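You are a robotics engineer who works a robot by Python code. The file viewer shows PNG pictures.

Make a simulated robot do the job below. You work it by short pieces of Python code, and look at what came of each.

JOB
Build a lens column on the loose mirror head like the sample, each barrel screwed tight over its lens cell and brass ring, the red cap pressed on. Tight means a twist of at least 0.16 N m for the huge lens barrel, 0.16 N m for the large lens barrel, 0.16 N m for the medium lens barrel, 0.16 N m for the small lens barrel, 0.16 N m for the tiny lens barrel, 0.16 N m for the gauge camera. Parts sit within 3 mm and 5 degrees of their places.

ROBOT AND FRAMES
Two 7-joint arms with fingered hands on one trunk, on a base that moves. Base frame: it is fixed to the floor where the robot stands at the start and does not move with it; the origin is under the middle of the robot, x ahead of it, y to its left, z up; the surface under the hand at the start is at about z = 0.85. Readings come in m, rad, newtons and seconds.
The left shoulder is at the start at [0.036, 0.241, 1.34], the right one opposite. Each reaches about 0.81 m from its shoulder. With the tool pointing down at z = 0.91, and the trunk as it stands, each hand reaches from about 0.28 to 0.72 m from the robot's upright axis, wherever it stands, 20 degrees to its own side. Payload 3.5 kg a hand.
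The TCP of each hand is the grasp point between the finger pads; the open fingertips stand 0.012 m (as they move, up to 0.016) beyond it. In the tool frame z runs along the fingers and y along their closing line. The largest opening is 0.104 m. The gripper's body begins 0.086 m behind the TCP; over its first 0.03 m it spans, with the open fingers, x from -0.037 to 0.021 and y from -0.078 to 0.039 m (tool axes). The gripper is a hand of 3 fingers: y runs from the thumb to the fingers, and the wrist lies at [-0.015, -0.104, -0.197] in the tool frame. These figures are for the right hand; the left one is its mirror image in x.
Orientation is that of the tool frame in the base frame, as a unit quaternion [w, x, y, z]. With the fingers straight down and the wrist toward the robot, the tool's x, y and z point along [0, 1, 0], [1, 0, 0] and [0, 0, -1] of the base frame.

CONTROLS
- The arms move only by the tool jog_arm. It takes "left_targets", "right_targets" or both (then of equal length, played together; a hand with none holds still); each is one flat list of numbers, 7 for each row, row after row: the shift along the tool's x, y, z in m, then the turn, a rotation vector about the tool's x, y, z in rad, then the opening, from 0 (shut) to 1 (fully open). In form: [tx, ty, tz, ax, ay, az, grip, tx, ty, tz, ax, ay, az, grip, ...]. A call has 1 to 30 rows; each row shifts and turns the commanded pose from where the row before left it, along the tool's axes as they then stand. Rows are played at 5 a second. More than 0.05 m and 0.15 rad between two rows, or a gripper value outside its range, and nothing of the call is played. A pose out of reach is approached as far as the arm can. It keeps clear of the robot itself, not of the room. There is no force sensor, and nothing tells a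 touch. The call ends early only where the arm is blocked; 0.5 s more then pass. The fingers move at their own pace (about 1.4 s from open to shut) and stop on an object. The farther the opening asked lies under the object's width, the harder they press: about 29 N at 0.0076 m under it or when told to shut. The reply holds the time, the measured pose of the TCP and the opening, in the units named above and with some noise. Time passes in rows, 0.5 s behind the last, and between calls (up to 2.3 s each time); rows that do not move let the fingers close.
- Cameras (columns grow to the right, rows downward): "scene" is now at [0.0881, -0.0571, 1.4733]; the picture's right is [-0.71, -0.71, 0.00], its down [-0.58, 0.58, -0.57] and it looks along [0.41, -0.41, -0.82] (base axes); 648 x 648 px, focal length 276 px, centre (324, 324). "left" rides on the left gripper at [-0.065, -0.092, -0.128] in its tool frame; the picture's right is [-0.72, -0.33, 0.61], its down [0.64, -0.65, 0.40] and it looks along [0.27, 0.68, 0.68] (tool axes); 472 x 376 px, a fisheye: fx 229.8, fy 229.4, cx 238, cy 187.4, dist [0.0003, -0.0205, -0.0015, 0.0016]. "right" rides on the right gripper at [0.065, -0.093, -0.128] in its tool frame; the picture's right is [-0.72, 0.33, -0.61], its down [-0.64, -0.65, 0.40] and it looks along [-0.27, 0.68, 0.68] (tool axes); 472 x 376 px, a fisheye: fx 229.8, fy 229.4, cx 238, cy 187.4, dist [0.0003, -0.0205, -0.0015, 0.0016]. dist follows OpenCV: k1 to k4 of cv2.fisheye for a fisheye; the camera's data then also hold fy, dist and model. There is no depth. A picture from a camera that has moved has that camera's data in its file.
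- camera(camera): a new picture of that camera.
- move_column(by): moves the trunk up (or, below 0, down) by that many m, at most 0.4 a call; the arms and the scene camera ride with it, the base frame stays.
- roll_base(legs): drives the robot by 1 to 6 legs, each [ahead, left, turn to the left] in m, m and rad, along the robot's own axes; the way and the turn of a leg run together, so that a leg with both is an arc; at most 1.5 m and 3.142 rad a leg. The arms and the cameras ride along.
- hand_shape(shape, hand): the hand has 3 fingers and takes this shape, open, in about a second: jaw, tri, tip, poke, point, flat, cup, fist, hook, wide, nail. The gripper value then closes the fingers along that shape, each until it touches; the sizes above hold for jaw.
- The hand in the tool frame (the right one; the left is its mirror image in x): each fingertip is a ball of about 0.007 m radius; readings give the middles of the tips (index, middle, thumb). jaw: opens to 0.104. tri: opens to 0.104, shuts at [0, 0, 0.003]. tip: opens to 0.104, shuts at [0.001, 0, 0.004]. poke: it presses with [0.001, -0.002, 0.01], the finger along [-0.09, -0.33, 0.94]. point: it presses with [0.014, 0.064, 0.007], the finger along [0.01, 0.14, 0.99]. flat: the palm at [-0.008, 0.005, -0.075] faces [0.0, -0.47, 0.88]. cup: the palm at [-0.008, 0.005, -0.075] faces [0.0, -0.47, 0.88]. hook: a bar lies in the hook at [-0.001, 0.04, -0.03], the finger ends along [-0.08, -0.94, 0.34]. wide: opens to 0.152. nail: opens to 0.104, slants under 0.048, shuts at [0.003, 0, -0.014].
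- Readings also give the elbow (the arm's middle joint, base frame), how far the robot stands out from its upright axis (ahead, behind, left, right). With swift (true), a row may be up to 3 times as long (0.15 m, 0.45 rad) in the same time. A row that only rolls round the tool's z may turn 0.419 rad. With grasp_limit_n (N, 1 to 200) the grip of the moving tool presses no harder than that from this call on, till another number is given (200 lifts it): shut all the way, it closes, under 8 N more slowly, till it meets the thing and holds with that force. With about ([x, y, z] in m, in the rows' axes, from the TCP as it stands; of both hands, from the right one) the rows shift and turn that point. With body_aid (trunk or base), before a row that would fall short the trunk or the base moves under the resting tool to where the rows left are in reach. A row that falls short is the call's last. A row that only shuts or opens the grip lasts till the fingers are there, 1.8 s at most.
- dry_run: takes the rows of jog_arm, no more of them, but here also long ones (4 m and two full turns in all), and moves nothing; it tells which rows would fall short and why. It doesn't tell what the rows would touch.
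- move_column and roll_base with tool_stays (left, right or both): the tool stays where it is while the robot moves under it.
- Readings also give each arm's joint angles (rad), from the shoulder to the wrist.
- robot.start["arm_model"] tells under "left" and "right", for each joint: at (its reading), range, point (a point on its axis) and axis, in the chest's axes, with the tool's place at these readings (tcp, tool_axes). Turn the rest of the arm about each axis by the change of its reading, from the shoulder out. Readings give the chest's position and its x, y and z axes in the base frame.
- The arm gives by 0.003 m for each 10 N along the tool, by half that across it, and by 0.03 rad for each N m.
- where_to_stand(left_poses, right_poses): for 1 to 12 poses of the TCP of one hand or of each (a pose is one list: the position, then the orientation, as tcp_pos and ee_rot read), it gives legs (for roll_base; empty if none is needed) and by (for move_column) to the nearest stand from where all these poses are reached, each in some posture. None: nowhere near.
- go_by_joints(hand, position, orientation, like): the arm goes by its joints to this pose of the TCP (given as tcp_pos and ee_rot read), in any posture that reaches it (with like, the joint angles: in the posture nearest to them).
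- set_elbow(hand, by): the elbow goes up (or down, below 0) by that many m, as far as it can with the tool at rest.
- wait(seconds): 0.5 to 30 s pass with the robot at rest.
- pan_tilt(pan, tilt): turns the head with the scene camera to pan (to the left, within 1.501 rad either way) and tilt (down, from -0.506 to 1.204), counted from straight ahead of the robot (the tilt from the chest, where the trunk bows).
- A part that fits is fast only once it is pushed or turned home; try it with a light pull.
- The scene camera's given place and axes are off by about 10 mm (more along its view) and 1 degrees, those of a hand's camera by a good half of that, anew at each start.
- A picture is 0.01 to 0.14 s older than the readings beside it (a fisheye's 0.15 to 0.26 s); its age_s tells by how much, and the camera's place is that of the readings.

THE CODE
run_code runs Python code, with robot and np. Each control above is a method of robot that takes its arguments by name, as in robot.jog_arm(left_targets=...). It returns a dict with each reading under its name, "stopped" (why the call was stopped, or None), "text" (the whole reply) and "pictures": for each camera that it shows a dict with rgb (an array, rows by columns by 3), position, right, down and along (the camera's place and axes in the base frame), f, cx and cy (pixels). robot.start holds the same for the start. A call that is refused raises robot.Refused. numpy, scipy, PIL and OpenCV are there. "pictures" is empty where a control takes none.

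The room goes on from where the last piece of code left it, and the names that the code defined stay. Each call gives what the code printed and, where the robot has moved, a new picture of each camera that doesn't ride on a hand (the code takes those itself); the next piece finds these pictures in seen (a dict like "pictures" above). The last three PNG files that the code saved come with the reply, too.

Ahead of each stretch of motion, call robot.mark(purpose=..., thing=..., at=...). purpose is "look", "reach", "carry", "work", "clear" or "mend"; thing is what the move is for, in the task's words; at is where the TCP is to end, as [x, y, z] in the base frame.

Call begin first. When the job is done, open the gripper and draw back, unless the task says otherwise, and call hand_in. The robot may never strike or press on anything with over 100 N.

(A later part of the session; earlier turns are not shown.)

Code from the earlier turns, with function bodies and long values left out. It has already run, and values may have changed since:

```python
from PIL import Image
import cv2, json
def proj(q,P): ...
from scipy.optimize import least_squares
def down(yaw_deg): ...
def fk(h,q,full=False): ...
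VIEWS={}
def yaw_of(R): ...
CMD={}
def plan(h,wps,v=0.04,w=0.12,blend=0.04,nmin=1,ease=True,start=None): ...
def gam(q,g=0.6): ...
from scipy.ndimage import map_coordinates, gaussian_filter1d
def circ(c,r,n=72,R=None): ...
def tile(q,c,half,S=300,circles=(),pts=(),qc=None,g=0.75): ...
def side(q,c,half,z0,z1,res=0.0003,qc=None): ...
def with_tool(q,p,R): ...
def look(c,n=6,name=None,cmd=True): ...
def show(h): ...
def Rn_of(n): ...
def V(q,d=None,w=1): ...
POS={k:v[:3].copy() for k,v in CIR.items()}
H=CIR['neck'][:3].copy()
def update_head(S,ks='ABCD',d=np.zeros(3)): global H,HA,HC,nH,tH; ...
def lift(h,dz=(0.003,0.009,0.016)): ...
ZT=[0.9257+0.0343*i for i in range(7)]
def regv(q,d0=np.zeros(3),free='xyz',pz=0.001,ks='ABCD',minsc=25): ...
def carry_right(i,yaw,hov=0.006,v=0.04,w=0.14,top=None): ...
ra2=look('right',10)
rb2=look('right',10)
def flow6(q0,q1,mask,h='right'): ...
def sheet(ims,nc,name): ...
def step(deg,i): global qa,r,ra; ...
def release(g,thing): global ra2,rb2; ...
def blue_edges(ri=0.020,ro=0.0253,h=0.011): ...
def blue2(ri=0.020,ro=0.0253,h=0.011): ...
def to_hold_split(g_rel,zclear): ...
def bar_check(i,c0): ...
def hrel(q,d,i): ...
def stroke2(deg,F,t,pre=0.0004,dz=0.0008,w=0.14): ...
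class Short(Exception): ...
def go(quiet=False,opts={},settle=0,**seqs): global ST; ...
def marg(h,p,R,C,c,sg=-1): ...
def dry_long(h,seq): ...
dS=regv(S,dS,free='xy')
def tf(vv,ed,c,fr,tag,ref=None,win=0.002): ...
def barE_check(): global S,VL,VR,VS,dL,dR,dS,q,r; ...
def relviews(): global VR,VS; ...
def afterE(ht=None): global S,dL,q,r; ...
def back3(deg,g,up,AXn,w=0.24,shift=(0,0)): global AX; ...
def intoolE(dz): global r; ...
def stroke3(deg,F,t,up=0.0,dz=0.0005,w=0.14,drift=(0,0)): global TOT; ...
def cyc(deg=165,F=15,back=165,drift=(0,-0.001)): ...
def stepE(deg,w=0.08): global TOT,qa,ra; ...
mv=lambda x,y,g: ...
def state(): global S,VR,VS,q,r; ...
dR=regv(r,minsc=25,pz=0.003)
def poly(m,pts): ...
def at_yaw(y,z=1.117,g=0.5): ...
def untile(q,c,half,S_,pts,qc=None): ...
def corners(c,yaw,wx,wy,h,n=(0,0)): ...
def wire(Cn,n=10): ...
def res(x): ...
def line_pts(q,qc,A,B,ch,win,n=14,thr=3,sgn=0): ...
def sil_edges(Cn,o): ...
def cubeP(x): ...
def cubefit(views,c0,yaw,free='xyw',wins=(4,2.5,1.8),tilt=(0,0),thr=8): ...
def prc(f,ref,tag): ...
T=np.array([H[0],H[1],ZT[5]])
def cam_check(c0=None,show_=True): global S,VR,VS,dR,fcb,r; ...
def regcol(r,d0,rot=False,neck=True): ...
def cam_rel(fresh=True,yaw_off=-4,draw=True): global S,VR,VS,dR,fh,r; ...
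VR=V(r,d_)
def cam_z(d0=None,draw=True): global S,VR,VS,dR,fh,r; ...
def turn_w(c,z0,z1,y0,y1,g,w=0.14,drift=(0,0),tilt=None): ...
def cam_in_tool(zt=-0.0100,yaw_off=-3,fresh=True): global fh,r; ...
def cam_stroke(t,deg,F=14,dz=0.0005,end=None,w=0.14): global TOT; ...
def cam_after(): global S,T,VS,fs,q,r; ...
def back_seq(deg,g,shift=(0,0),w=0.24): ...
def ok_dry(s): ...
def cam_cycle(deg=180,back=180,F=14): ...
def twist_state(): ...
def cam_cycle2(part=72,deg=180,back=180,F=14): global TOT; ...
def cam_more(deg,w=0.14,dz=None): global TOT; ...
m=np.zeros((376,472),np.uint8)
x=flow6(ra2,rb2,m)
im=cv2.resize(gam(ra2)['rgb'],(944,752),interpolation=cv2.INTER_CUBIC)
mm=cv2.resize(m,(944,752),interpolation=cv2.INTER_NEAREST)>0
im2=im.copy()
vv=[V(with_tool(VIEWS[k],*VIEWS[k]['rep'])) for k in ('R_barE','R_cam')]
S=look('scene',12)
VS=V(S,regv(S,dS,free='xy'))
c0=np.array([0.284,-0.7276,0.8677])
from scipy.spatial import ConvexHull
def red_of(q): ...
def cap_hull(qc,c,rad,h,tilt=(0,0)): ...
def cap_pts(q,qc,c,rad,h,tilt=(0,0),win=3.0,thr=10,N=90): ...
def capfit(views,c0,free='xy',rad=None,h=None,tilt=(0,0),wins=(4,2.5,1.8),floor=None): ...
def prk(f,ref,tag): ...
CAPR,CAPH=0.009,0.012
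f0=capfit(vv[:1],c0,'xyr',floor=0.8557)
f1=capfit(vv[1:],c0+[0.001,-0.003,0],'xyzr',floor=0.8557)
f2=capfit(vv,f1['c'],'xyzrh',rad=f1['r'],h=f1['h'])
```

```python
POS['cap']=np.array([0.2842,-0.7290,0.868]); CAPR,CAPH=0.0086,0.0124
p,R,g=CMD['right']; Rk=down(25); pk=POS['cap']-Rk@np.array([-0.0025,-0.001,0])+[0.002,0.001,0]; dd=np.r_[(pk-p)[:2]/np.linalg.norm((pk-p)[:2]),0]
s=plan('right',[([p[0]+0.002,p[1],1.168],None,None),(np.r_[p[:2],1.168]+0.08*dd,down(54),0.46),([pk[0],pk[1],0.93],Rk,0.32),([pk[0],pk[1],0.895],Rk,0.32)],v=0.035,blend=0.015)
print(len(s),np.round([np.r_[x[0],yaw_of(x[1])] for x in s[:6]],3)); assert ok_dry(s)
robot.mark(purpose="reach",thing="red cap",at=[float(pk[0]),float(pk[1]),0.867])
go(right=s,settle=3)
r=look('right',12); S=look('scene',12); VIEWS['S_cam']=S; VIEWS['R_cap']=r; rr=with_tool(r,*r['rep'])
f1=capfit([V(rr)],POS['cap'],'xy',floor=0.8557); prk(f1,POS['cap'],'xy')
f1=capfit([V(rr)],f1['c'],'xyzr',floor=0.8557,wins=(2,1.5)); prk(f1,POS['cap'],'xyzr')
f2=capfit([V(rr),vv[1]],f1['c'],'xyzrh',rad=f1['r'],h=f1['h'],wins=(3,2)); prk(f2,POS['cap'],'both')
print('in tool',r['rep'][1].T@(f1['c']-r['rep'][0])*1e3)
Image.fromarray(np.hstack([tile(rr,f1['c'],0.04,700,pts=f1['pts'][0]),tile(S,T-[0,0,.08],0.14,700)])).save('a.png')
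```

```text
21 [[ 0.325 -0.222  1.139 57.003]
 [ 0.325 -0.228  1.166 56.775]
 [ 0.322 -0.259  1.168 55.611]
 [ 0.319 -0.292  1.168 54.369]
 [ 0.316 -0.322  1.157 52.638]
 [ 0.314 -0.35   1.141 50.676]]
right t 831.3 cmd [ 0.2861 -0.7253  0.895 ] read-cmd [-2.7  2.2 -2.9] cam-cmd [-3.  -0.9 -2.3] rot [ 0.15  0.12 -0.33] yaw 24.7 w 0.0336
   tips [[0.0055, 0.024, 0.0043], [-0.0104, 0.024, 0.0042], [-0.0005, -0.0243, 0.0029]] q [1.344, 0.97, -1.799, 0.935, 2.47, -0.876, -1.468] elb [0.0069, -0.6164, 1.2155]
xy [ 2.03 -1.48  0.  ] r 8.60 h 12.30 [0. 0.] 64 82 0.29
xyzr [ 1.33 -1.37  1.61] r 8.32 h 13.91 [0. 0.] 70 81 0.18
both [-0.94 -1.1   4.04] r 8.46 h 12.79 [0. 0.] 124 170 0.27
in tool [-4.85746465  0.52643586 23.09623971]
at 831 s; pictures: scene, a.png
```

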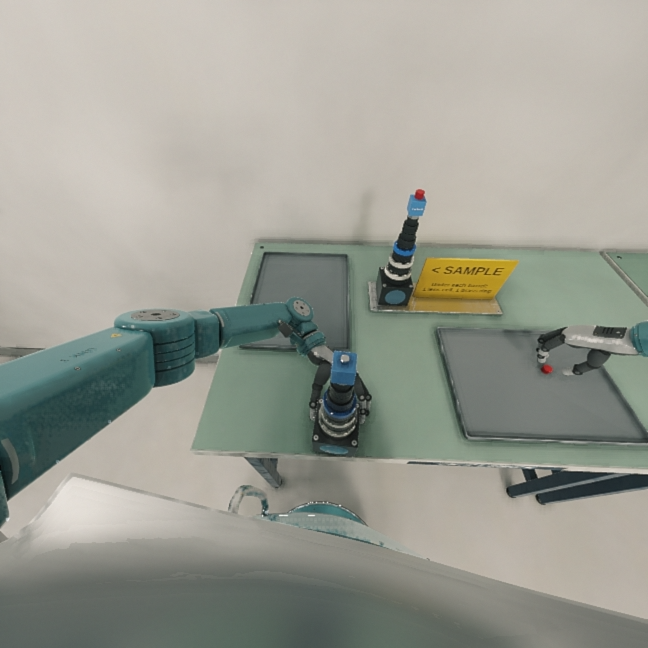

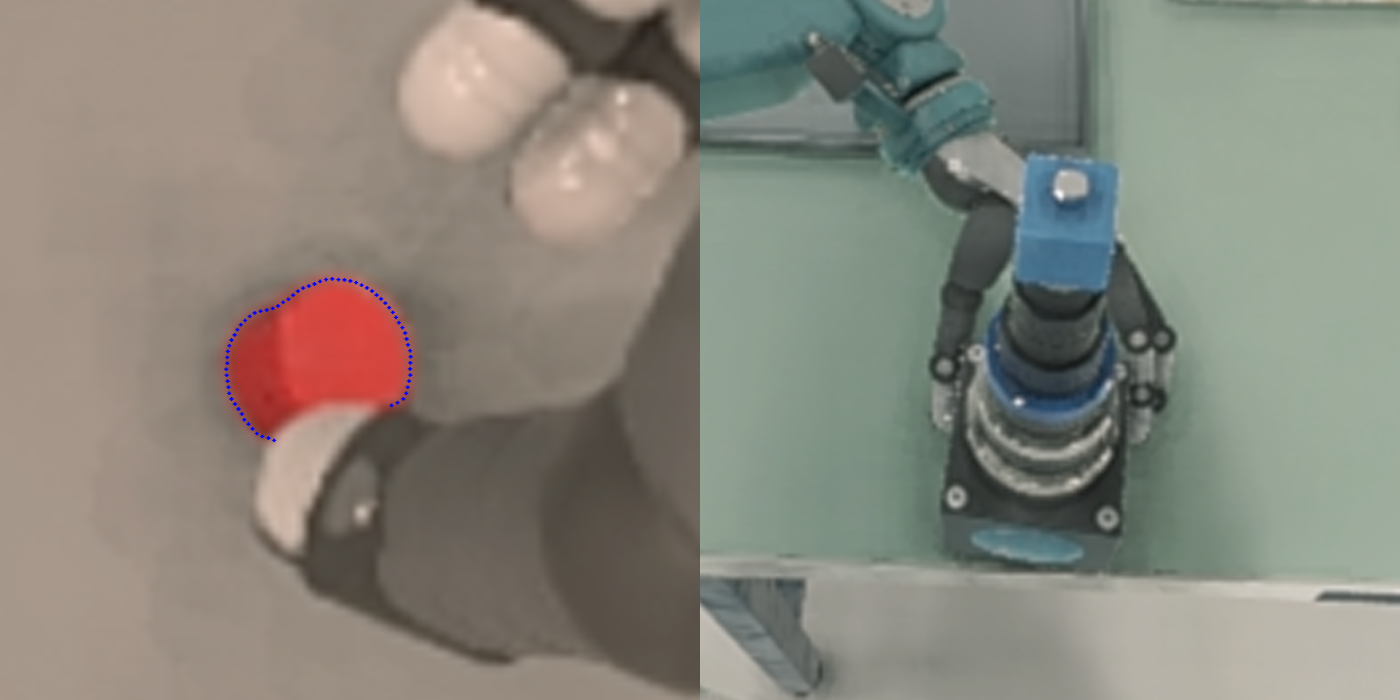

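```python
CAPR,CAPH=0.0084,0.013
rr=with_tool(r,*r['rep']); f1=capfit([V(rr)],np.r_[f1['c'][:2],0.8687],'xy',wins=(2,1.5)); t=r['rep'][1].T@(f1['c']-r['rep'][0]); print(t*1e3)
HBk=np.array([-0.0025,-0.001,0.0]); p,R,g=CMD['right']; e=p+R@np.r_[t[:2]-HBk[:2],0]; e[2]=0.8687+0.0028
go(right=plan('right',[(e+[0,0,0.012],R,g),(e,R,g)],v=0.008,blend=0.004),settle=3)
r=look('right',12); rr=with_tool(r,*r['rep']); pr_,Rr_=r['rep']
f1=capfit([V(rr)],np.r_[(pr_+Rr_@HBk)[:2],0.8687],'xy'); prk(f1,POS['cap'],'xy'); t=Rr_.T@(f1['c']-pr_); print('in tool',t*1e3)
f2=capfit([V(rr)],f1['c'],'xyzh',wins=(2,1.5)); prk(f2,POS['cap'],'xyzh'); print('in tool',Rr_.T@(f2['c']-pr_)*1e3)
Image.fromarray(np.hstack([tile(rr,f1['c'],0.035,700,pts=f1['pts'][0]),tile(rr,f1['c']-[0,0,.006],0.018,700,g=0.6),tile(look('scene',12),f1['c'],0.04,700)])).save('a.png')
```

```text
[-5.00072184  0.90356896 24.00176145]
right t 833.0 cmd [ 0.2889 -0.7268  0.8715] read-cmd [-3.1 -0.3 -2.3] cam-cmd [-0.9  0.1 -3. ] rot [ 0.07  0.06 -0.23] yaw 24.8 w 0.0336
   tips [[0.0055, 0.024, 0.0043], [-0.0104, 0.024, 0.0042], [-0.0005, -0.0243, 0.0029]] q [1.271, 0.906, -1.758, 0.817, 2.501, -0.894, -1.538] elb [0.0196, -0.6111, 1.1979]
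xy [2.72 0.84 0.7 ] r 8.40 h 13.00 [0. 0.] 65 89 0.18
in tool [-0.90158916 -1.52585164 -0.24985963]
xyzh [-3.38  1.53  7.5 ] r 8.40 h 11.36 [0. 0.] 87 89 0.18
in tool [ 2.29769201 -6.78126875 -7.04316563]
at 833 s; pictures: scene
```

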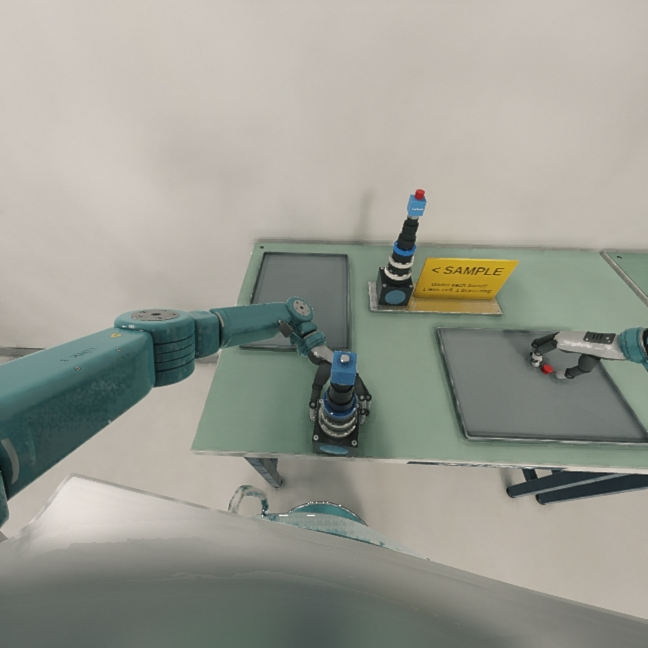

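```python
f3=capfit([V(rr)],f1['c'],'xyr',wins=(2,1.5)); prk(f3,POS['cap'],'xyr'); print('in tool',Rr_.T@(f3['c']-pr_)*1e3)
f4=capfit([V(rr)],f1['c'],'xyrh',wins=(2,1.5)); prk(f4,POS['cap'],'xyrh'); print('in tool',Rr_.T@(f4['c']-pr_)*1e3)
Image.fromarray(np.hstack([tile(rr,f1['c'],0.035,620,pts=f3['pts'][0]),tile(rr,f1['c']-[0,0,.006],0.018,620,g=0.6),tile(look('scene',12),f1['c'],0.04,620)])).save('a.png')
```

```text
xyr [2.63 0.48 0.7 ] r 8.76 h 13.00 [0. 0.] 80 89 0.21
in tool [-1.18783162 -1.76374976 -0.25015861]
xyrh [2.33 0.53 0.7 ] r 8.88 h 12.01 [0. 0.] 87 89 0.18
in tool [-1.01550828 -2.01236383 -0.24976109]
at 833 s; pictures: a.png
```

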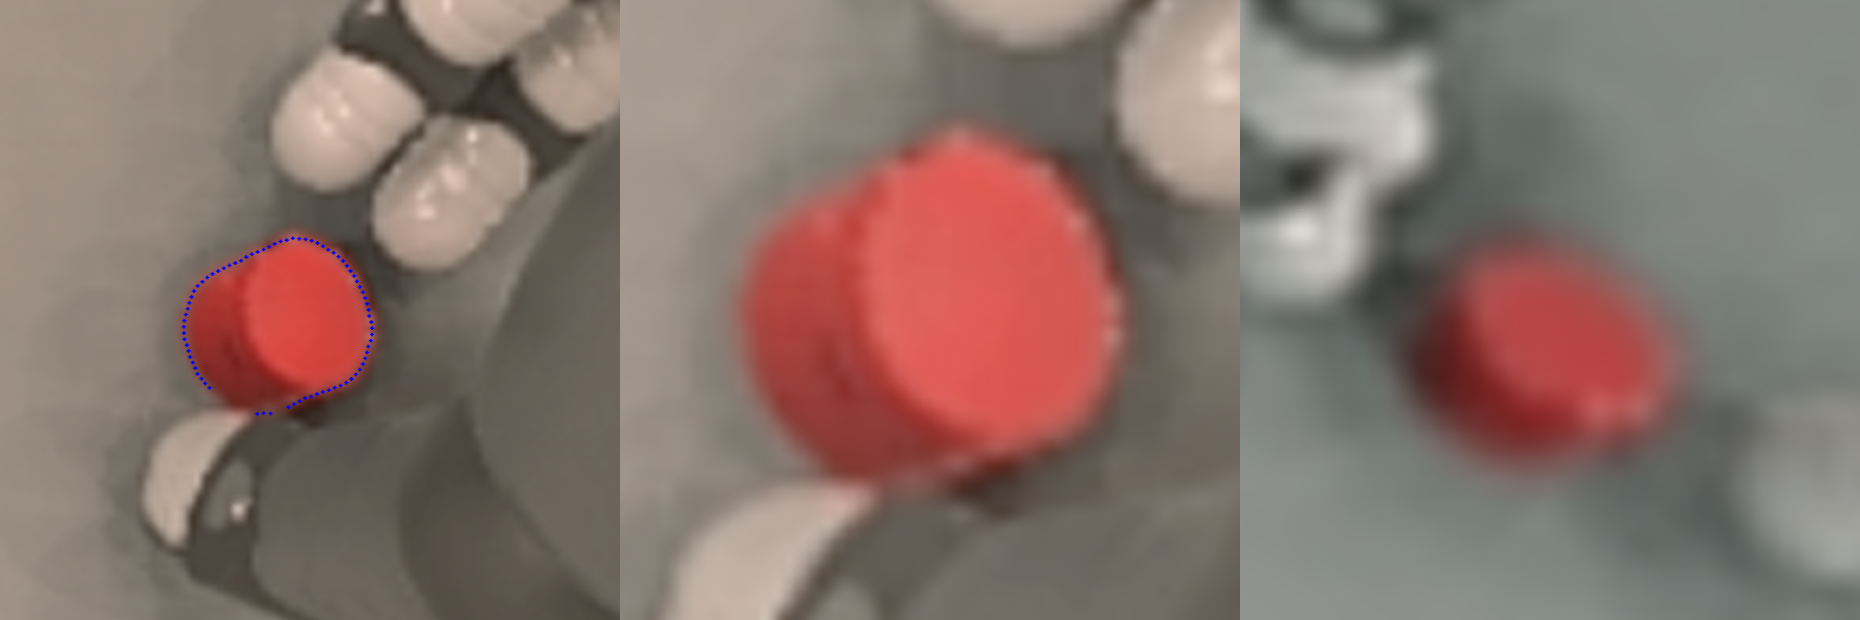

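```python
CAPR,CAPH=0.0089,0.012
p,R,g=CMD['right']; p=p+R@np.array([0.0006,-0.0002,0.0008])
go(right=[(p,R,g),(p,R,g),(p,R,0.0)],opts=dict(grasp_limit_n=10),settle=1)
robot.mark(purpose="carry",thing="red cap",at=[float(H[0]),float(H[1]),1.144])
r=lift('right',(0.003,0.010,0.020)); p,R,g=CMD['right']; HBk=np.array([-0.002,-0.0015,0.0])
f1=capfit([V(r)],p+R@HBk,'xy'); prk(f1,p,'xy'); print('in tool',R.T@(f1['c']-p)*1e3)
Image.fromarray(np.hstack([tile(r,f1['c'],0.03,620,pts=f1['pts'][0],circles=[circ(f1['c'],CAPR,30),circ(f1['c']-[0,0,CAPH],CAPR,30)]),tile(r,f1['c']-[0,0,.006],0.018,620,g=0.6),tile(look('scene',12),f1['c'],0.04,620)])).save('a.png')
```

```text
right t 835.1 cmd [ 0.2884 -0.7263  0.8707] read-cmd [-3.   0.4 -2. ] cam-cmd [-2.7 -1.  -1.6] rot [ 0.12  0.08 -0.28] yaw 24.7 w 0.0107
   tips [[0.0055, 0.0096, 0.0045], [-0.0106, 0.0107, 0.0043], [-0.0014, -0.0149, 0.0028]] q [1.269, 0.908, -1.756, 0.82, 2.501, -0.892, -1.539] elb [0.0208, -0.6137, 1.1967]
right t 836.5 cmd [ 0.2884 -0.7263  0.8907] read-cmd [-3.6  0.1 -1.8] cam-cmd [-4.  -0.5 -1.9] rot [ 0.16  0.15 -0.26] yaw 24.7 w 0.0094
   tips [[0.0055, 0.0096, 0.0045], [-0.0111, 0.0102, 0.0043], [-0.0014, -0.0149, 0.0028]] q [1.319, 0.955, -1.765, 0.902, 2.457, -0.89, -1.477] elb [0.0095, -0.6181, 1.2121]
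xy [ 0.26 -4.02  0.  ] r 8.90 h 12.00 [0. 0.] 44 51 0.21
in tool [-3.75419300e+00 -1.46710954e+00  5.44457148e-05]
at 837 s; pictures: scene, a.png
```

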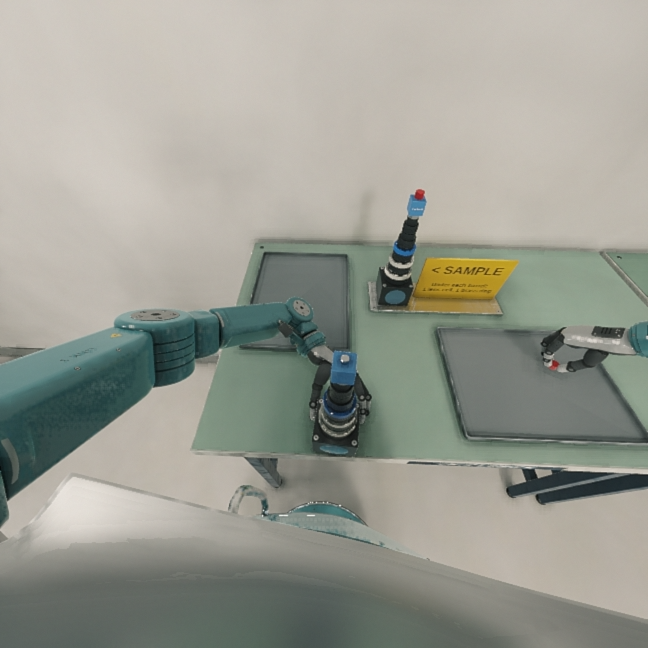

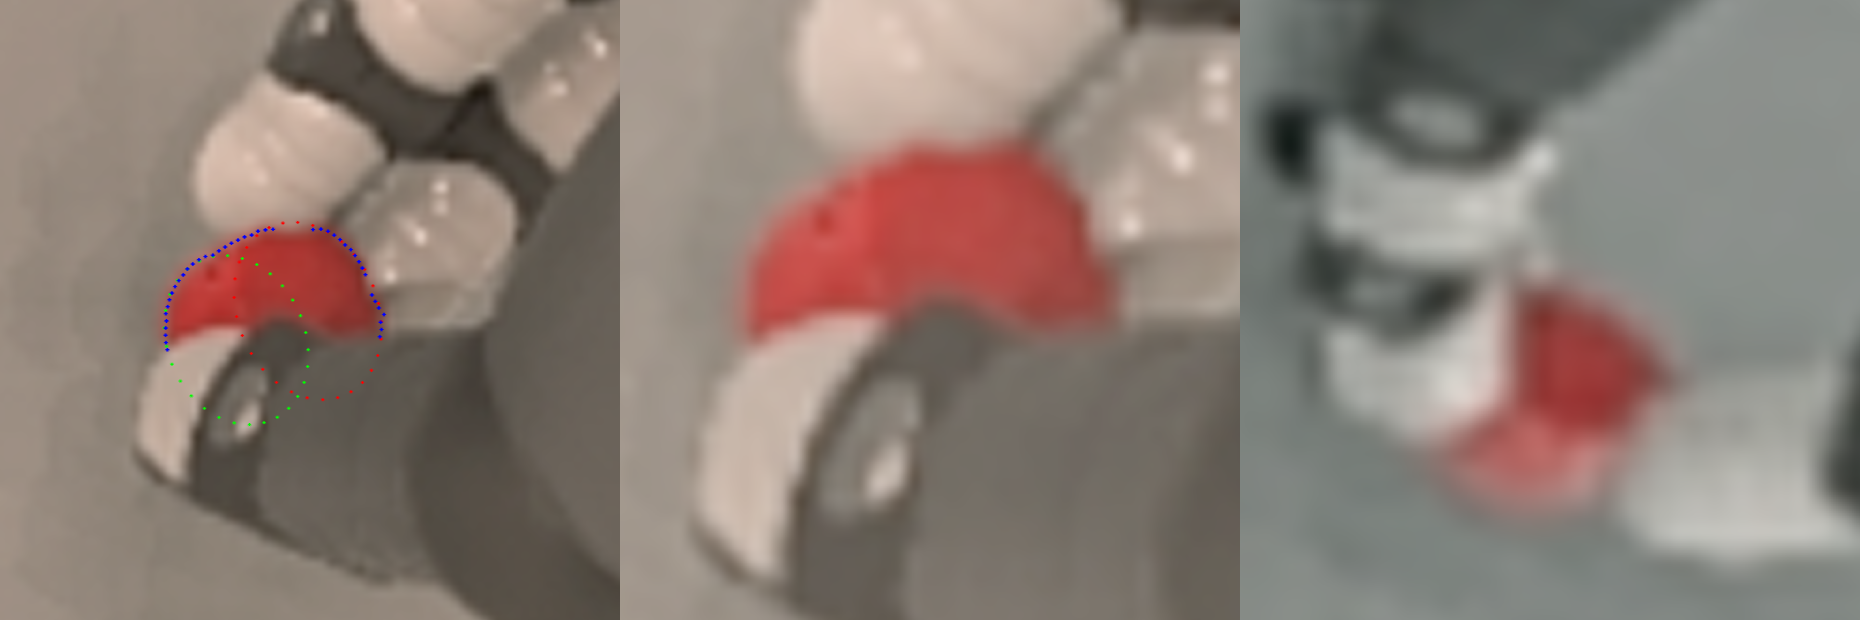

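```python
Sc=VIEWS['S_cam']; update_head(Sc,'ACD',dS); T=np.array([H[0],H[1],ZT[5]])
fs=cubefit([V(Sc,dS)],T+[0,0,.0344],62.5,'xyw',wins=(3,2,1.5)); prc(fs,T,'cube S'); CUBE=fs['x'].copy()
HB=np.array([-0.0033,-0.0017,0.0]); s=carry_right(5,68,top=1.1575,v=0.035); s=[(a+np.array([0.001,0.0015,0])*(i+1)/len(s),b,c) for i,(a,b,c) in enumerate(s)]; print(len(s)); assert ok_dry(s)
go(right=s,settle=3)
def cap_check(draw=True):
    global r,S,VR,VS,dR,dS2,fk,fcu
    r=look('right',12); S=look('scene',12); p,R,g=CMD['right']; Rr=r['rep'][1]; r=with_tool(r,p,Rr)
    dR=regv(r,np.array([0.001,0.0015,0.0005]),minsc=25,pz=0.002); dS2=regv(S,dS,free='xy')
    fcu=cubefit([V(r,dR)],CUBE[:3],CUBE[3],'xyz',wins=(3,2,1.5)); prc(fcu,CUBE[:3],'cube in R'); dR=dR+fcu['c']-CUBE[:3]
    f_=cubefit([V(S,dS2)],CUBE[:3],CUBE[3],'xy',wins=(2,1.5)); prc(f_,CUBE[:3],'cube in S'); dS2=dS2+f_['c']-CUBE[:3]
    VR,VS=V(r,dR),V(S,dS2); c0=p+Rr@HB-dR
    for v,nm in ((VR,'R'),(VS,'S')): f_=capfit([v],c0,'xy'); prk(f_,CUBE[:3],'cap '+nm)
    fk=capfit([VR,VS],c0,'xyz'); prk(fk,CUBE[:3],'cap RS'); print('  in tool',np.round(Rr.T@(fk['c']+dR-p)*1e3,1))
    f_=capfit([VR,VS],fk['c'],'xyzab',wins=(2,1.5)); prk(f_,CUBE[:3],'cap tilt'); print('  mouth',np.round((f_['c']-CAPH*np.r_[f_['x'][5:7],1]-CUBE[:3])*1e3,2))
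    if draw: sheet([tile(v[0],CUBE[:3]+[0,0,.008],0.032,800,circles=[wire(cubeP(CUBE),14),circ(fk['c'],CAPR,30),circ(fk['c']-[0,0,CAPH],CAPR,30),circ(CUBE[:3]+[0,0,.008],0.005,24)],qc=v[1],pts=pt) for v,pt in zip((VR,VS),fk['pts'])],2,'a.png')
cap_check()
```

```text
head [ 0.3224 -0.2272  0.9215] yaw -27.4 ['A', 'C', 'D'] res 0.24
cube S [ 0.13 -0.19 34.4 ] {'yaw': np.float64(62.6), 'tilt': array([0., 0.]), 'e': np.float64(0.0), 'n': 84, 'N': 84, 'rms': np.float64(0.27)}
22
right t 841.6 cmd [ 0.321  -0.2228  1.1575] read-cmd [-0.9 -1.6 -1.2] cam-cmd [-1.3 -2.4 -1.7] rot [ 0.1   0.03 -0.3 ] yaw 67.7 w 0.0096
   tips [[0.0063, 0.0095, 0.0041], [-0.0111, 0.0102, 0.0043], [-0.0014, -0.0149, 0.0028]] q [1.998, 0.482, -1.66, 2.145, 1.962, -0.824, -0.141] elb [0.1373, -0.5608, 1.3729]
right reg [2.56 0.9  3.09] 0.19 {'A': (0, 4), 'B': (24, 66), 'C': (24, 73), 'D': (24, 42)}
scene reg [ 0.58 -0.04  0.  ] 0.12 {'A': (24, 36), 'B': (6, 10), 'C': (24, 46), 'D': (24, 56)}
cube in R [ 0.78  0.92 -2.75] {'yaw': np.float64(62.6), 'tilt': array([0., 0.]), 'e': np.float64(0.0), 'n': 61, 'N': 63, 'rms': np.float64(0.17)}
cube in S [0.04 0.12 0.  ] {'yaw': np.float64(62.6), 'tilt': array([0., 0.]), 'e': np.float64(0.0), 'n': 42, 'N': 51, 'rms': np.float64(0.33)}
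cap R [-1.56 -0.33 25.6 ] r 8.90 h 12.00 [0. 0.] 36 42 0.23
cap S [-1.72  0.48 25.6 ] r 8.90 h 12.00 [0. 0.] 40 62 0.23
cap RS [-0.95  0.17 24.53] r 8.90 h 12.00 [0. 0.] 72 106 0.21
  in tool [-4.6 -0.9  1.1]
cap tilt [-0.61  0.29 24.49] r 8.90 h 12.00 [2.1 0.5] 73 104 0.24
  mouth [-1.06  0.19 12.49]
at 842 s; pictures: scene, a.png
```

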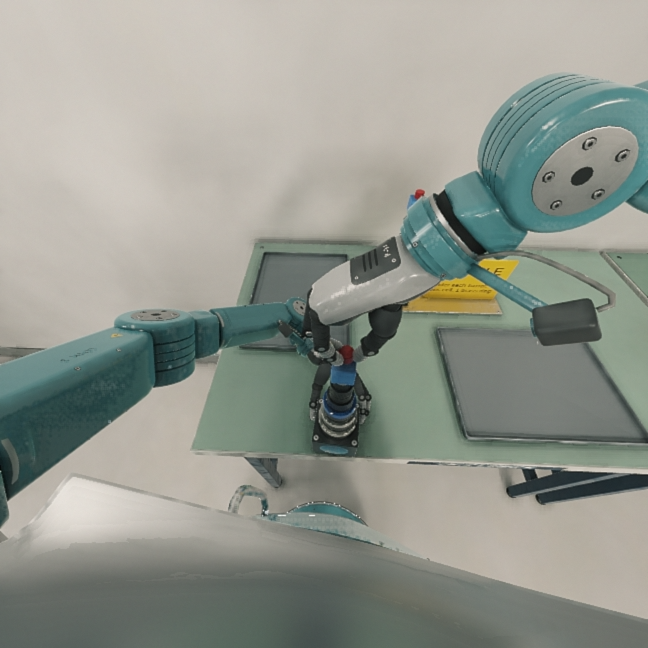

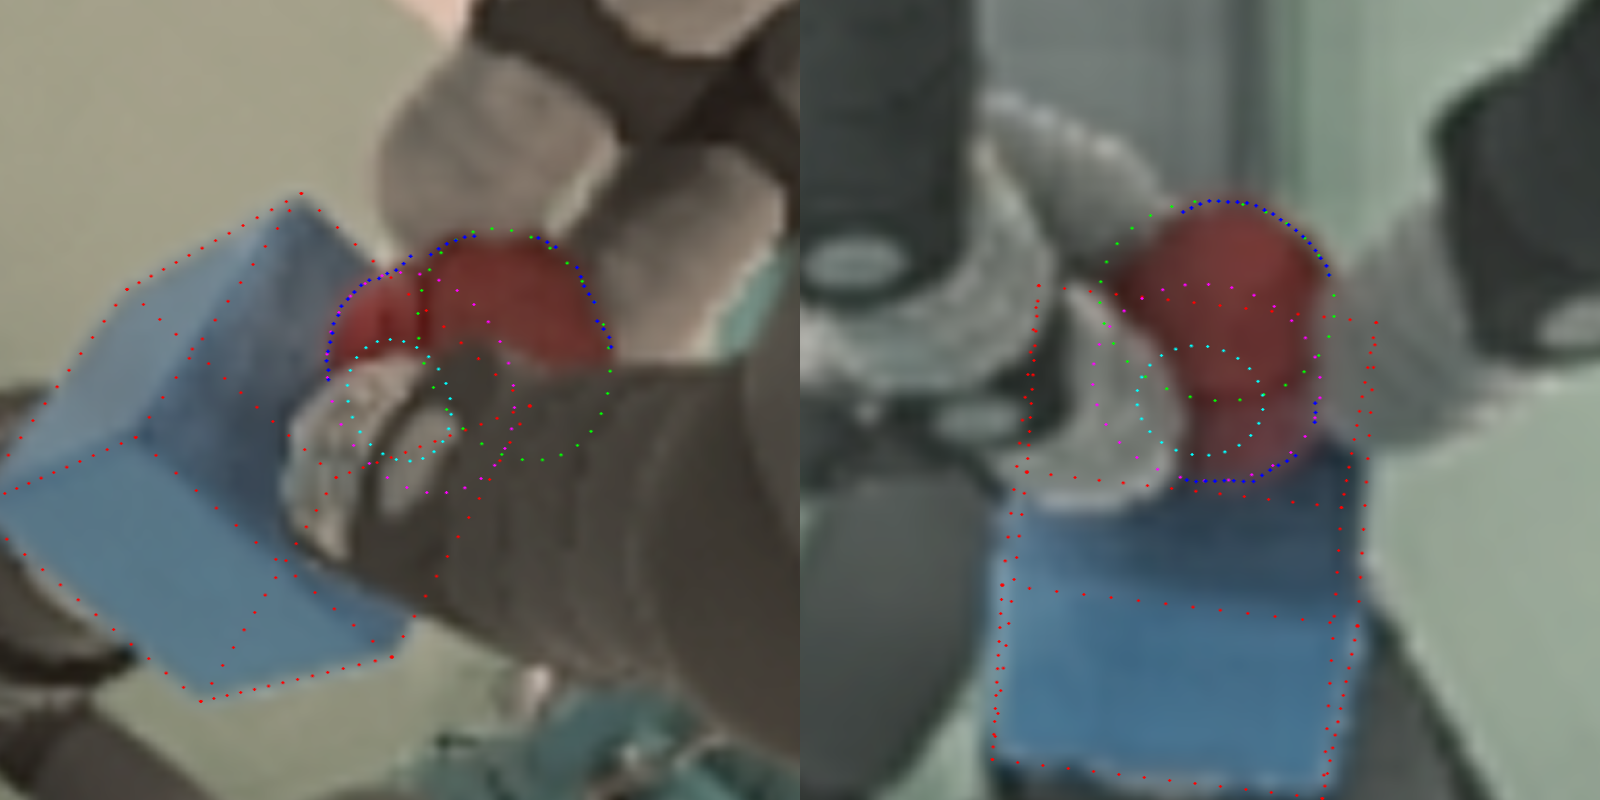

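```python
HB=np.array([-0.0042,-0.0011,0.0008]); p,R,g=CMD['right']
go(right=[(p+[0.001,-0.0002,-0.003],R,g)],settle=3); cap_check()
```

```text
right t 842.5 cmd [ 0.322  -0.223   1.1545] read-cmd [-1.6 -1.8 -2.6] cam-cmd [-1.5 -2.1 -1.4] rot [ 0.16 -0.   -0.23] yaw 67.8 w 0.0096
   tips [[0.0063, 0.0095, 0.0041], [-0.0111, 0.0102, 0.0043], [-0.0014, -0.0149, 0.0028]] q [1.991, 0.482, -1.665, 2.145, 1.953, -0.819, -0.141] elb [0.1382, -0.5627, 1.3712]
right reg [2.88 1.4  2.41] 0.15 {'A': (0, 2), 'B': (24, 70), 'C': (24, 98), 'D': (24, 42)}
scene reg [0.58 0.06 0.  ] 0.12 {'A': (24, 37), 'B': (6, 10), 'C': (24, 49), 'D': (24, 56)}
cube in R [ 0.52  0.78 -2.01] {'yaw': np.float64(62.6), 'tilt': array([0., 0.]), 'e': np.float64(0.0), 'n': 63, 'N': 65, 'rms': np.float64(0.19)}
cube in S [0.14 0.13 0.  ] {'yaw': np.float64(62.6), 'tilt': array([0., 0.]), 'e': np.float64(0.0), 'n': 45, 'N': 48, 'rms': np.float64(0.38)}
cap R [-0.15 -0.49 21.74] r 8.90 h 12.00 [0. 0.] 38 44 0.31
cap S [-0.67 -0.77 21.74] r 8.90 h 12.00 [0. 0.] 40 64 0.26
cap RS [-0.23 -0.46 21.62] r 8.90 h 12.00 [0. 0.] 67 109 0.28
  in tool [-4.4 -1.   0.9]
cap tilt [ 0.39 -0.45 21.62] r 8.90 h 12.00 [5.3 0.3] 71 109 0.26
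  mouth [-0.73 -0.52  9.62]
at 843 s; pictures: scene, a.png
```

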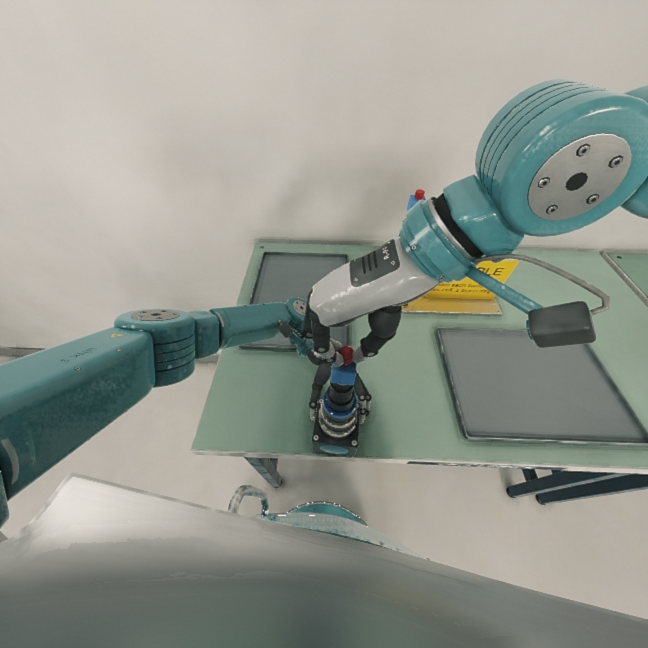

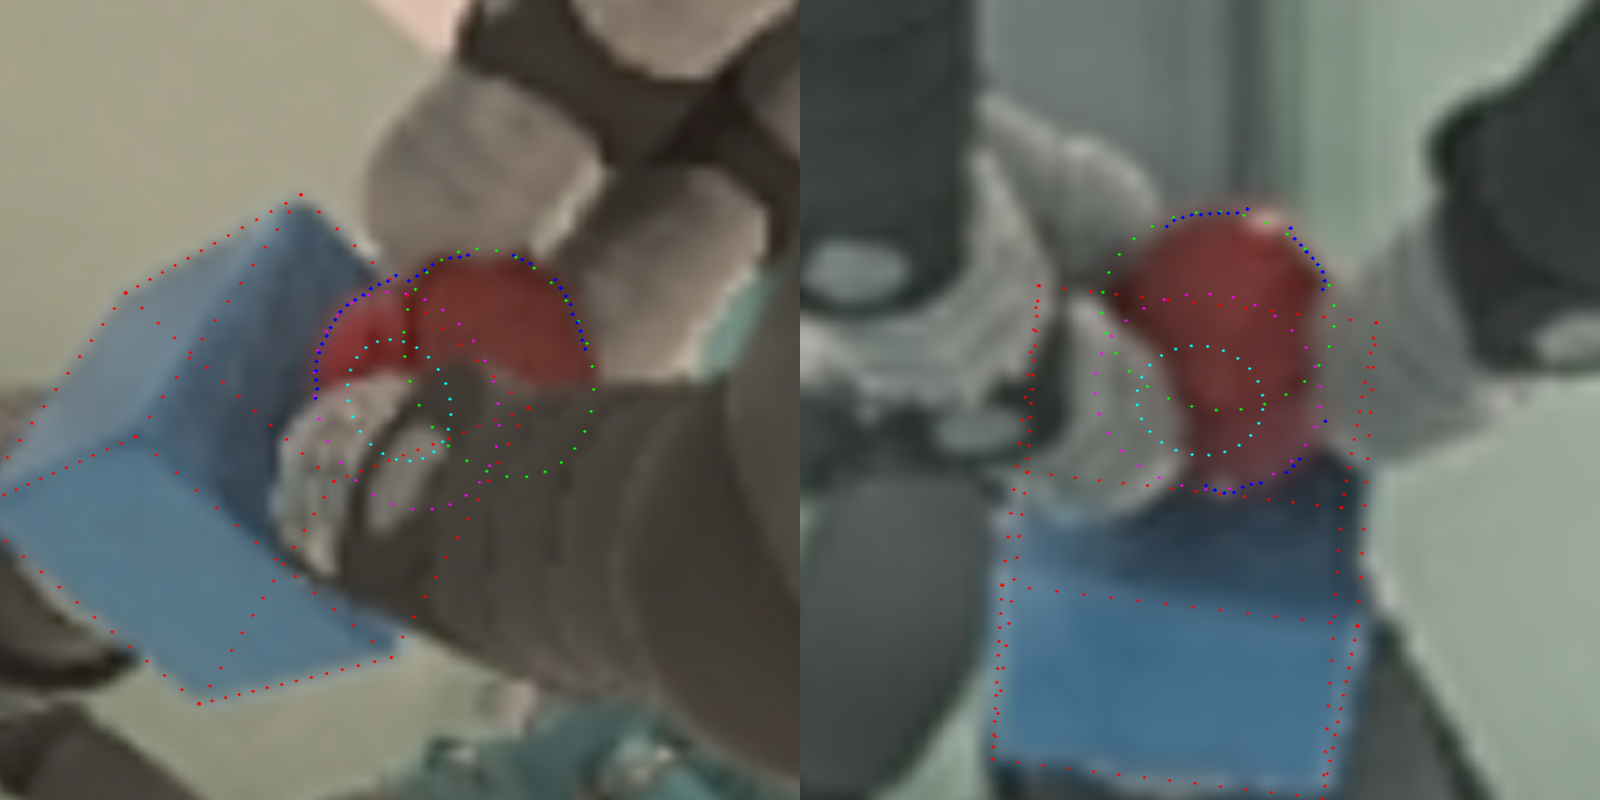

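```python
p,R,g=CMD['right']; p=p+[0.0004,0.0004,0]
robot.mark(purpose="work",thing="red cap",at=[float(p[0]),float(p[1]),float(p[2]-0.011)])
go(right=[(p-[0,0,z],R,g) for z in (0.0005,0.002,0.0038,0.0055)],settle=2,opts=dict(grasp_limit_n=16)); cap_check()
```

```text
right t 843.8 cmd [ 0.3224 -0.2226  1.149 ] read-cmd [-0.5  0.1  0.1] cam-cmd [-0.  -3.5 -0.6] rot [ 0.14  0.08 -0.33] yaw 67.7 w 0.0069
   tips [[0.0063, 0.0095, 0.0041], [-0.0111, 0.0102, 0.0043], [0.0008, -0.0129, 0.0025]] q [1.984, 0.475, -1.676, 2.145, 1.937, -0.81, -0.138] elb [0.1408, -0.5618, 1.3672]
right reg [2.01 0.89 2.09] 0.14 {'A': (0, 4), 'B': (24, 74), 'C': (24, 87), 'D': (24, 46)}
scene reg [ 0.57 -0.03  0.  ] 0.12 {'A': (24, 36), 'B': (12, 14), 'C': (24, 48), 'D': (24, 56)}
cube in R [ 1.23  0.97 -2.81] {'yaw': np.float64(62.6), 'tilt': array([0., 0.]), 'e': np.float64(0.0), 'n': 61, 'N': 66, 'rms': np.float64(0.24)}
cube in S [0.29 0.07 0.  ] {'yaw': np.float64(62.6), 'tilt': array([0., 0.]), 'e': np.float64(0.0), 'n': 45, 'N': 49, 'rms': np.float64(0.33)}
cap R [ 0.53 -0.1  17.36] r 8.90 h 12.00 [0. 0.] 25 36 0.3
cap S [ 0.42  1.56 17.36] r 8.90 h 12.00 [0. 0.] 36 56 0.25
cap RS [ 1.8   0.97 15.33] r 8.90 h 12.00 [0. 0.] 55 90 0.27
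  in tool [-5.5  0.2  2.8]
cap tilt [ 3.14  0.68 14.57] r 8.90 h 12.00 [ 5.7 -4.2] 60 85 0.29
  mouth [1.94 1.56 2.57]
at 844 s; pictures: scene, a.png
```

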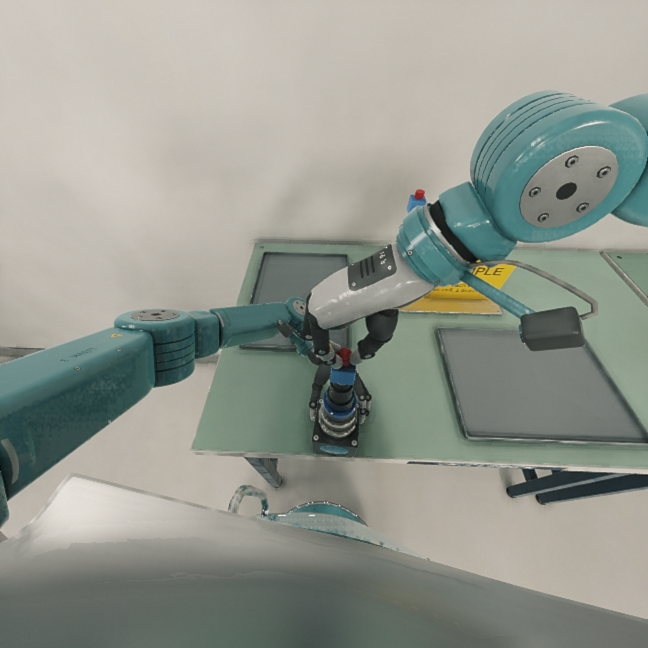

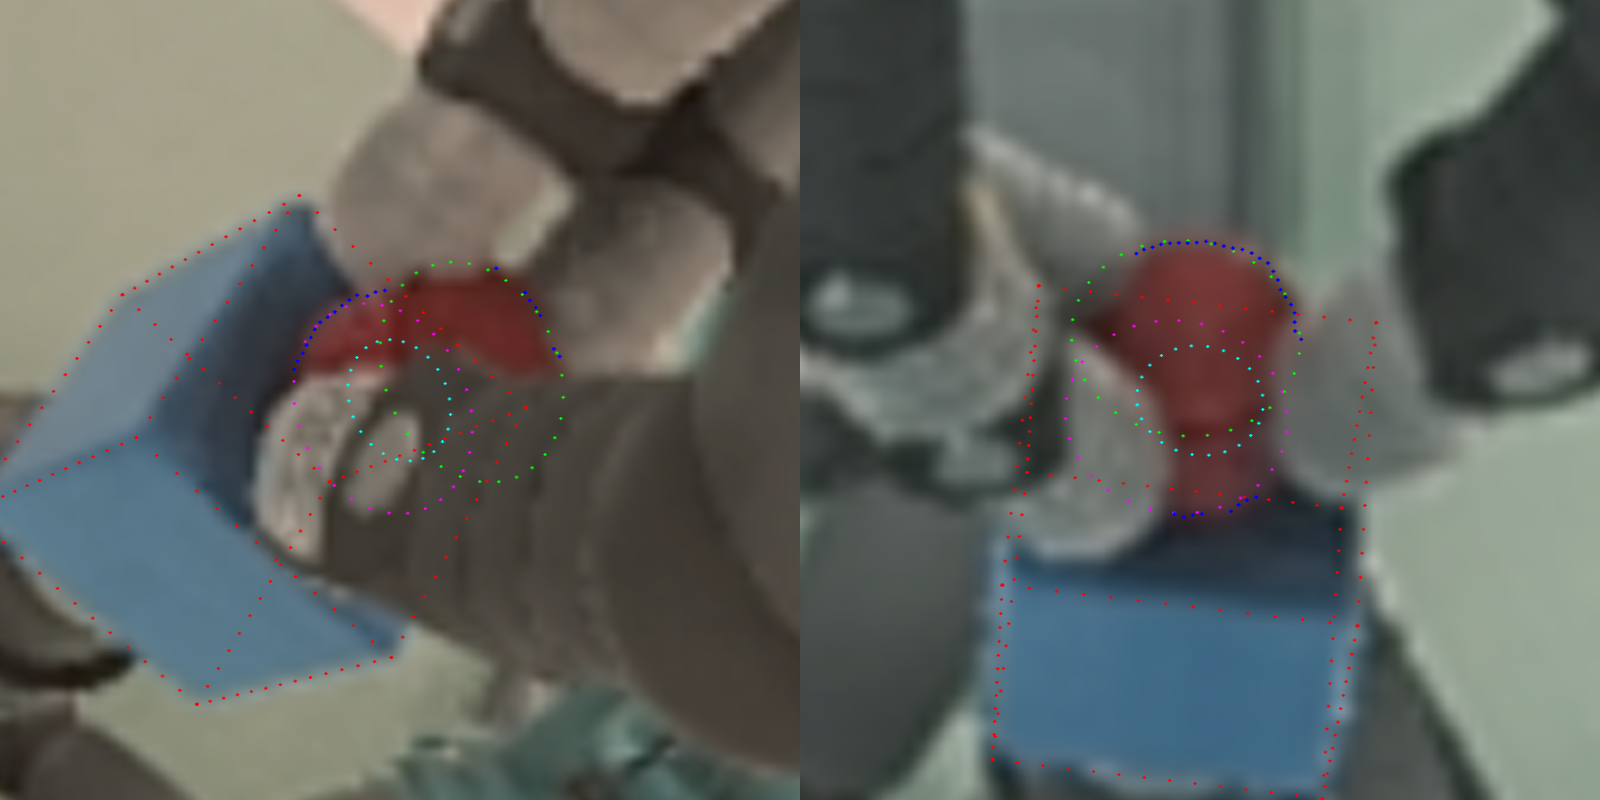

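```python
p,R,g=CMD['right']; p=p+[-0.0008,-0.001,0]
go(right=[(p-[0,0,z],R,g) for z in (0.0,0.0015,0.003,0.0045,0.006)],settle=2); HB=np.array([-0.0045,0.0,0.001]); cap_check()
Image.fromarray(np.hstack([side(r,CUBE[:3],0.03,1.10,1.17,0.0001,qc=VR[1]),side(S,CUBE[:3],0.03,1.10,1.17,0.0001,qc=VS[1])])).save('b.png')
```

```text
right t 845.3 cmd [ 0.3216 -0.2236  1.143 ] read-cmd [-0.2 -2.   2.3] cam-cmd [-1.1 -0.4  1.7] rot [ 0.31 -0.25 -0.13] yaw 67.9 w 0.0072
   tips [[0.0063, 0.0085, 0.0041], [-0.0111, 0.0102, 0.0043], [0.0013, -0.0143, 0.0036]] q [1.976, 0.482, -1.679, 2.154, 1.922, -0.801, -0.134] elb [0.141, -0.5609, 1.3645]
right reg [ 2.47  0.97 -0.07] 0.15 {'A': (0, 3), 'B': (24, 62), 'C': (24, 70), 'D': (24, 49)}
scene reg [ 0.65 -0.02  0.  ] 0.13 {'A': (24, 37), 'B': (8, 9), 'C': (24, 54), 'D': (24, 52)}
cube in R [ 0.14  0.47 -2.21] {'yaw': np.float64(62.6), 'tilt': array([0., 0.]), 'e': np.float64(0.0), 'n': 56, 'N': 58, 'rms': np.float64(0.14)}
cube in S [-0.2  -0.23  0.  ] {'yaw': np.float64(62.6), 'tilt': array([0., 0.]), 'e': np.float64(0.0), 'n': 34, 'N': 48, 'rms': np.float64(0.28)}
cap R [ 1.4   0.33 12.74] r 8.90 h 12.00 [0. 0.] 18 31 0.29
cap S [ 1.38  0.15 12.74] r 8.90 h 12.00 [0. 0.] 24 49 0.19
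cap RS [ 1.55 -0.12 12.19] r 8.90 h 12.00 [0. 0.] 40 78 0.2
  in tool [-5.7 -0.4  1.5]
cap tilt [ 0.39 -1.51 12.29] r 8.90 h 12.00 [ -8.2 -14.1] 52 64 0.2
  mouth [2.1  1.44 0.29]
at 845 s; pictures: scene, a.png, b.png
```

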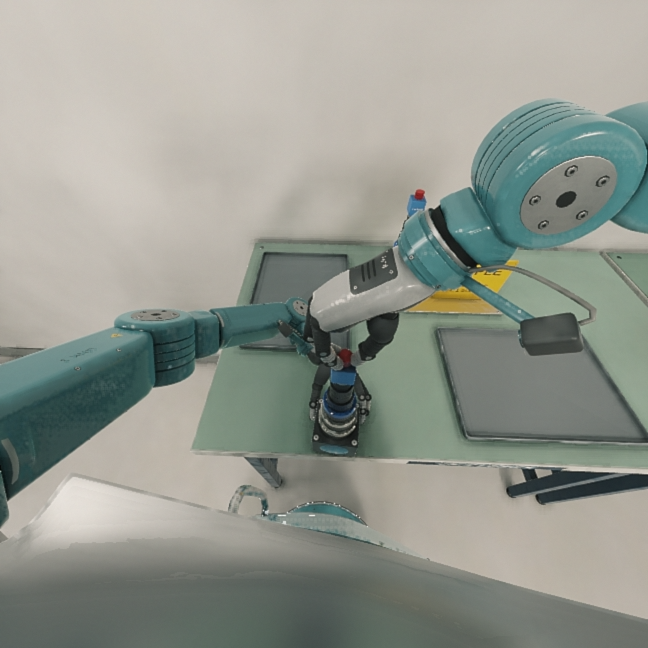

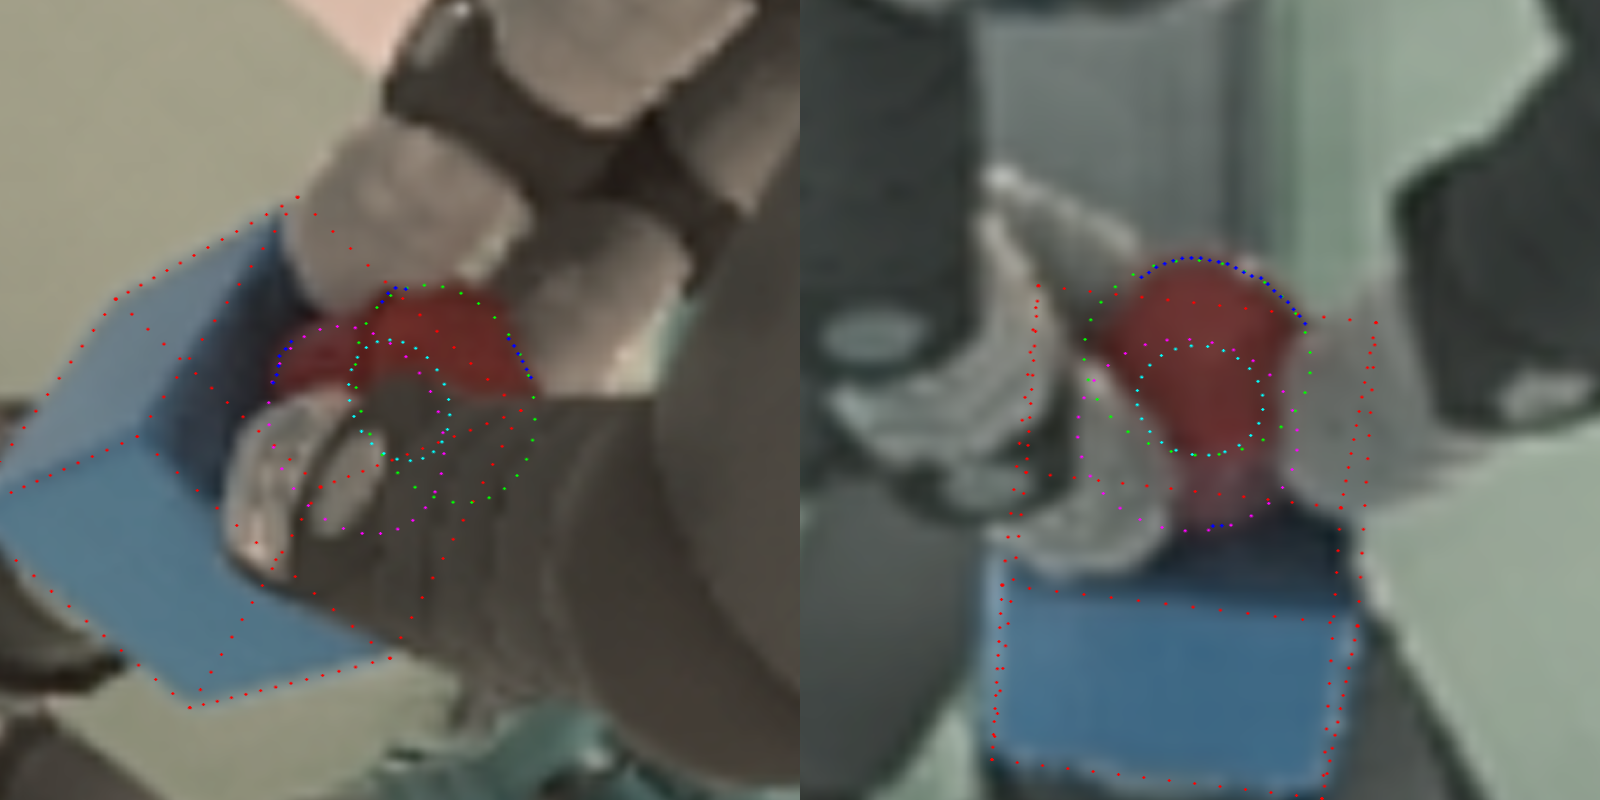

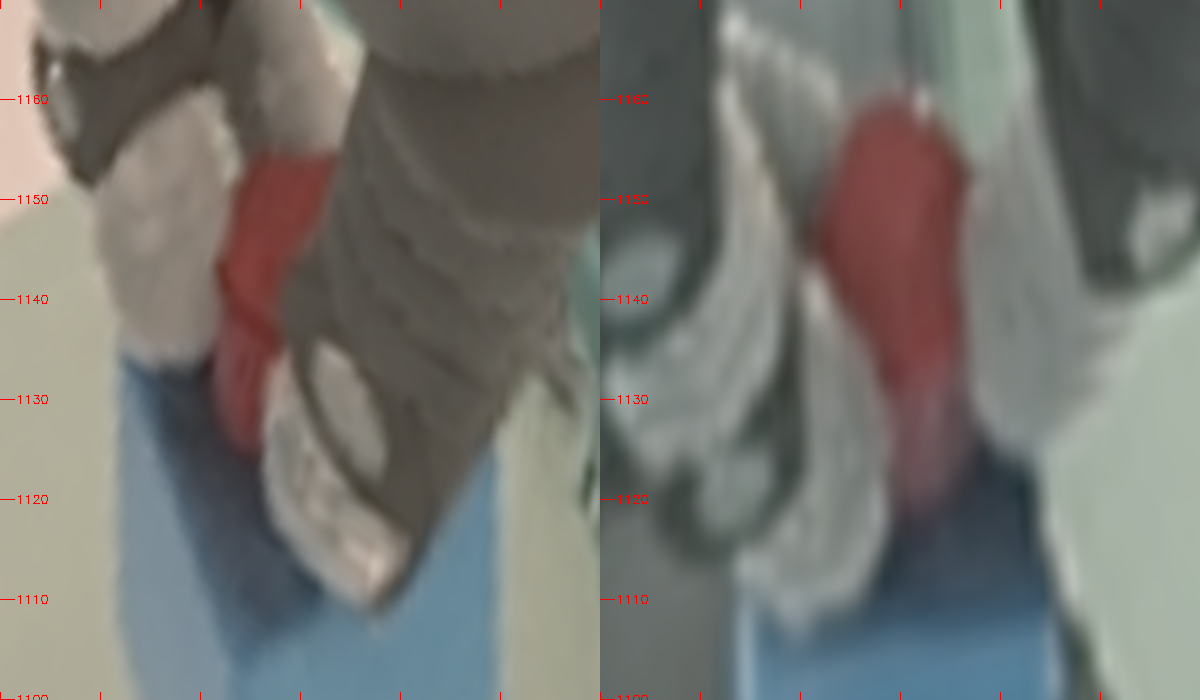

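```python
Vs=V(Sc,dS); best_=None
for dz in (-0.004,0,0.004):
  for dy in (-0.003,0,0.003):
    try: f=cubefit([Vs],np.array([0.61,-0.506+dy,1.141+dz]),157,'xyw',wins=(3,2,1.5))
    except Exception: continue
    if best_ is None or f['n']>best_['n']: best_=f
fS=cubefit([Vs],np.r_[best_['c'][:2],best_['c'][2]],best_['yaw'],'xyw',wins=(2,1.5)); prc(fS,np.array([0.61,-0.506,1.141]),'sample cube')
fk_=capfit([Vs],fS['c']+[0,0,0.013],'z',wins=(2.5,1.5)); prk(fk_,fS['c'],'sample cap z')
fk2=capfit([Vs],fk_['c'],'zrh',wins=(1.5,)); prk(fk2,fS['c'],'sample cap zrh')
for v,nm in ((VR,'R'),(VS,'S')): prk(capfit([v],CUBE[:3]+[0,0,0.014],'z',wins=(2.5,1.5)),CUBE[:3],'mine on axis '+nm)
Image.fromarray(np.hstack([tile(Sc,fS['c'],0.035,800,circles=[wire(cubeP(fS['x']),14),circ(fk_['c'],CAPR,30),circ(fk_['c']-[0,0,CAPH],CAPR,30)],qc=Vs[1],pts=fk_['pts'][0]),tile(Sc,fS['c'],0.035,800,qc=Vs[1])])).save('a.png')
```

```text
sample cube [ 0.65 -1.61  0.  ] {'yaw': np.float64(154.4), 'tilt': array([0., 0.]), 'e': np.float64(0.0), 'n': 72, 'N': 77, 'rms': np.float64(0.27)}
sample cap z [ 0.    0.   12.67] r 8.90 h 12.00 [0. 0.] 72 90 0.37
sample cap zrh [ 0.    0.   12.37] r 7.92 h 11.84 [0. 0.] 90 90 0.14
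mine on axis R [ 0.    0.   14.22] r 8.90 h 12.00 [0. 0.] 11 27 0.41
mine on axis S [ 0.    0.   14.04] r 8.90 h 12.00 [0. 0.] 25 38 0.27
at 845 s; pictures: a.png
```

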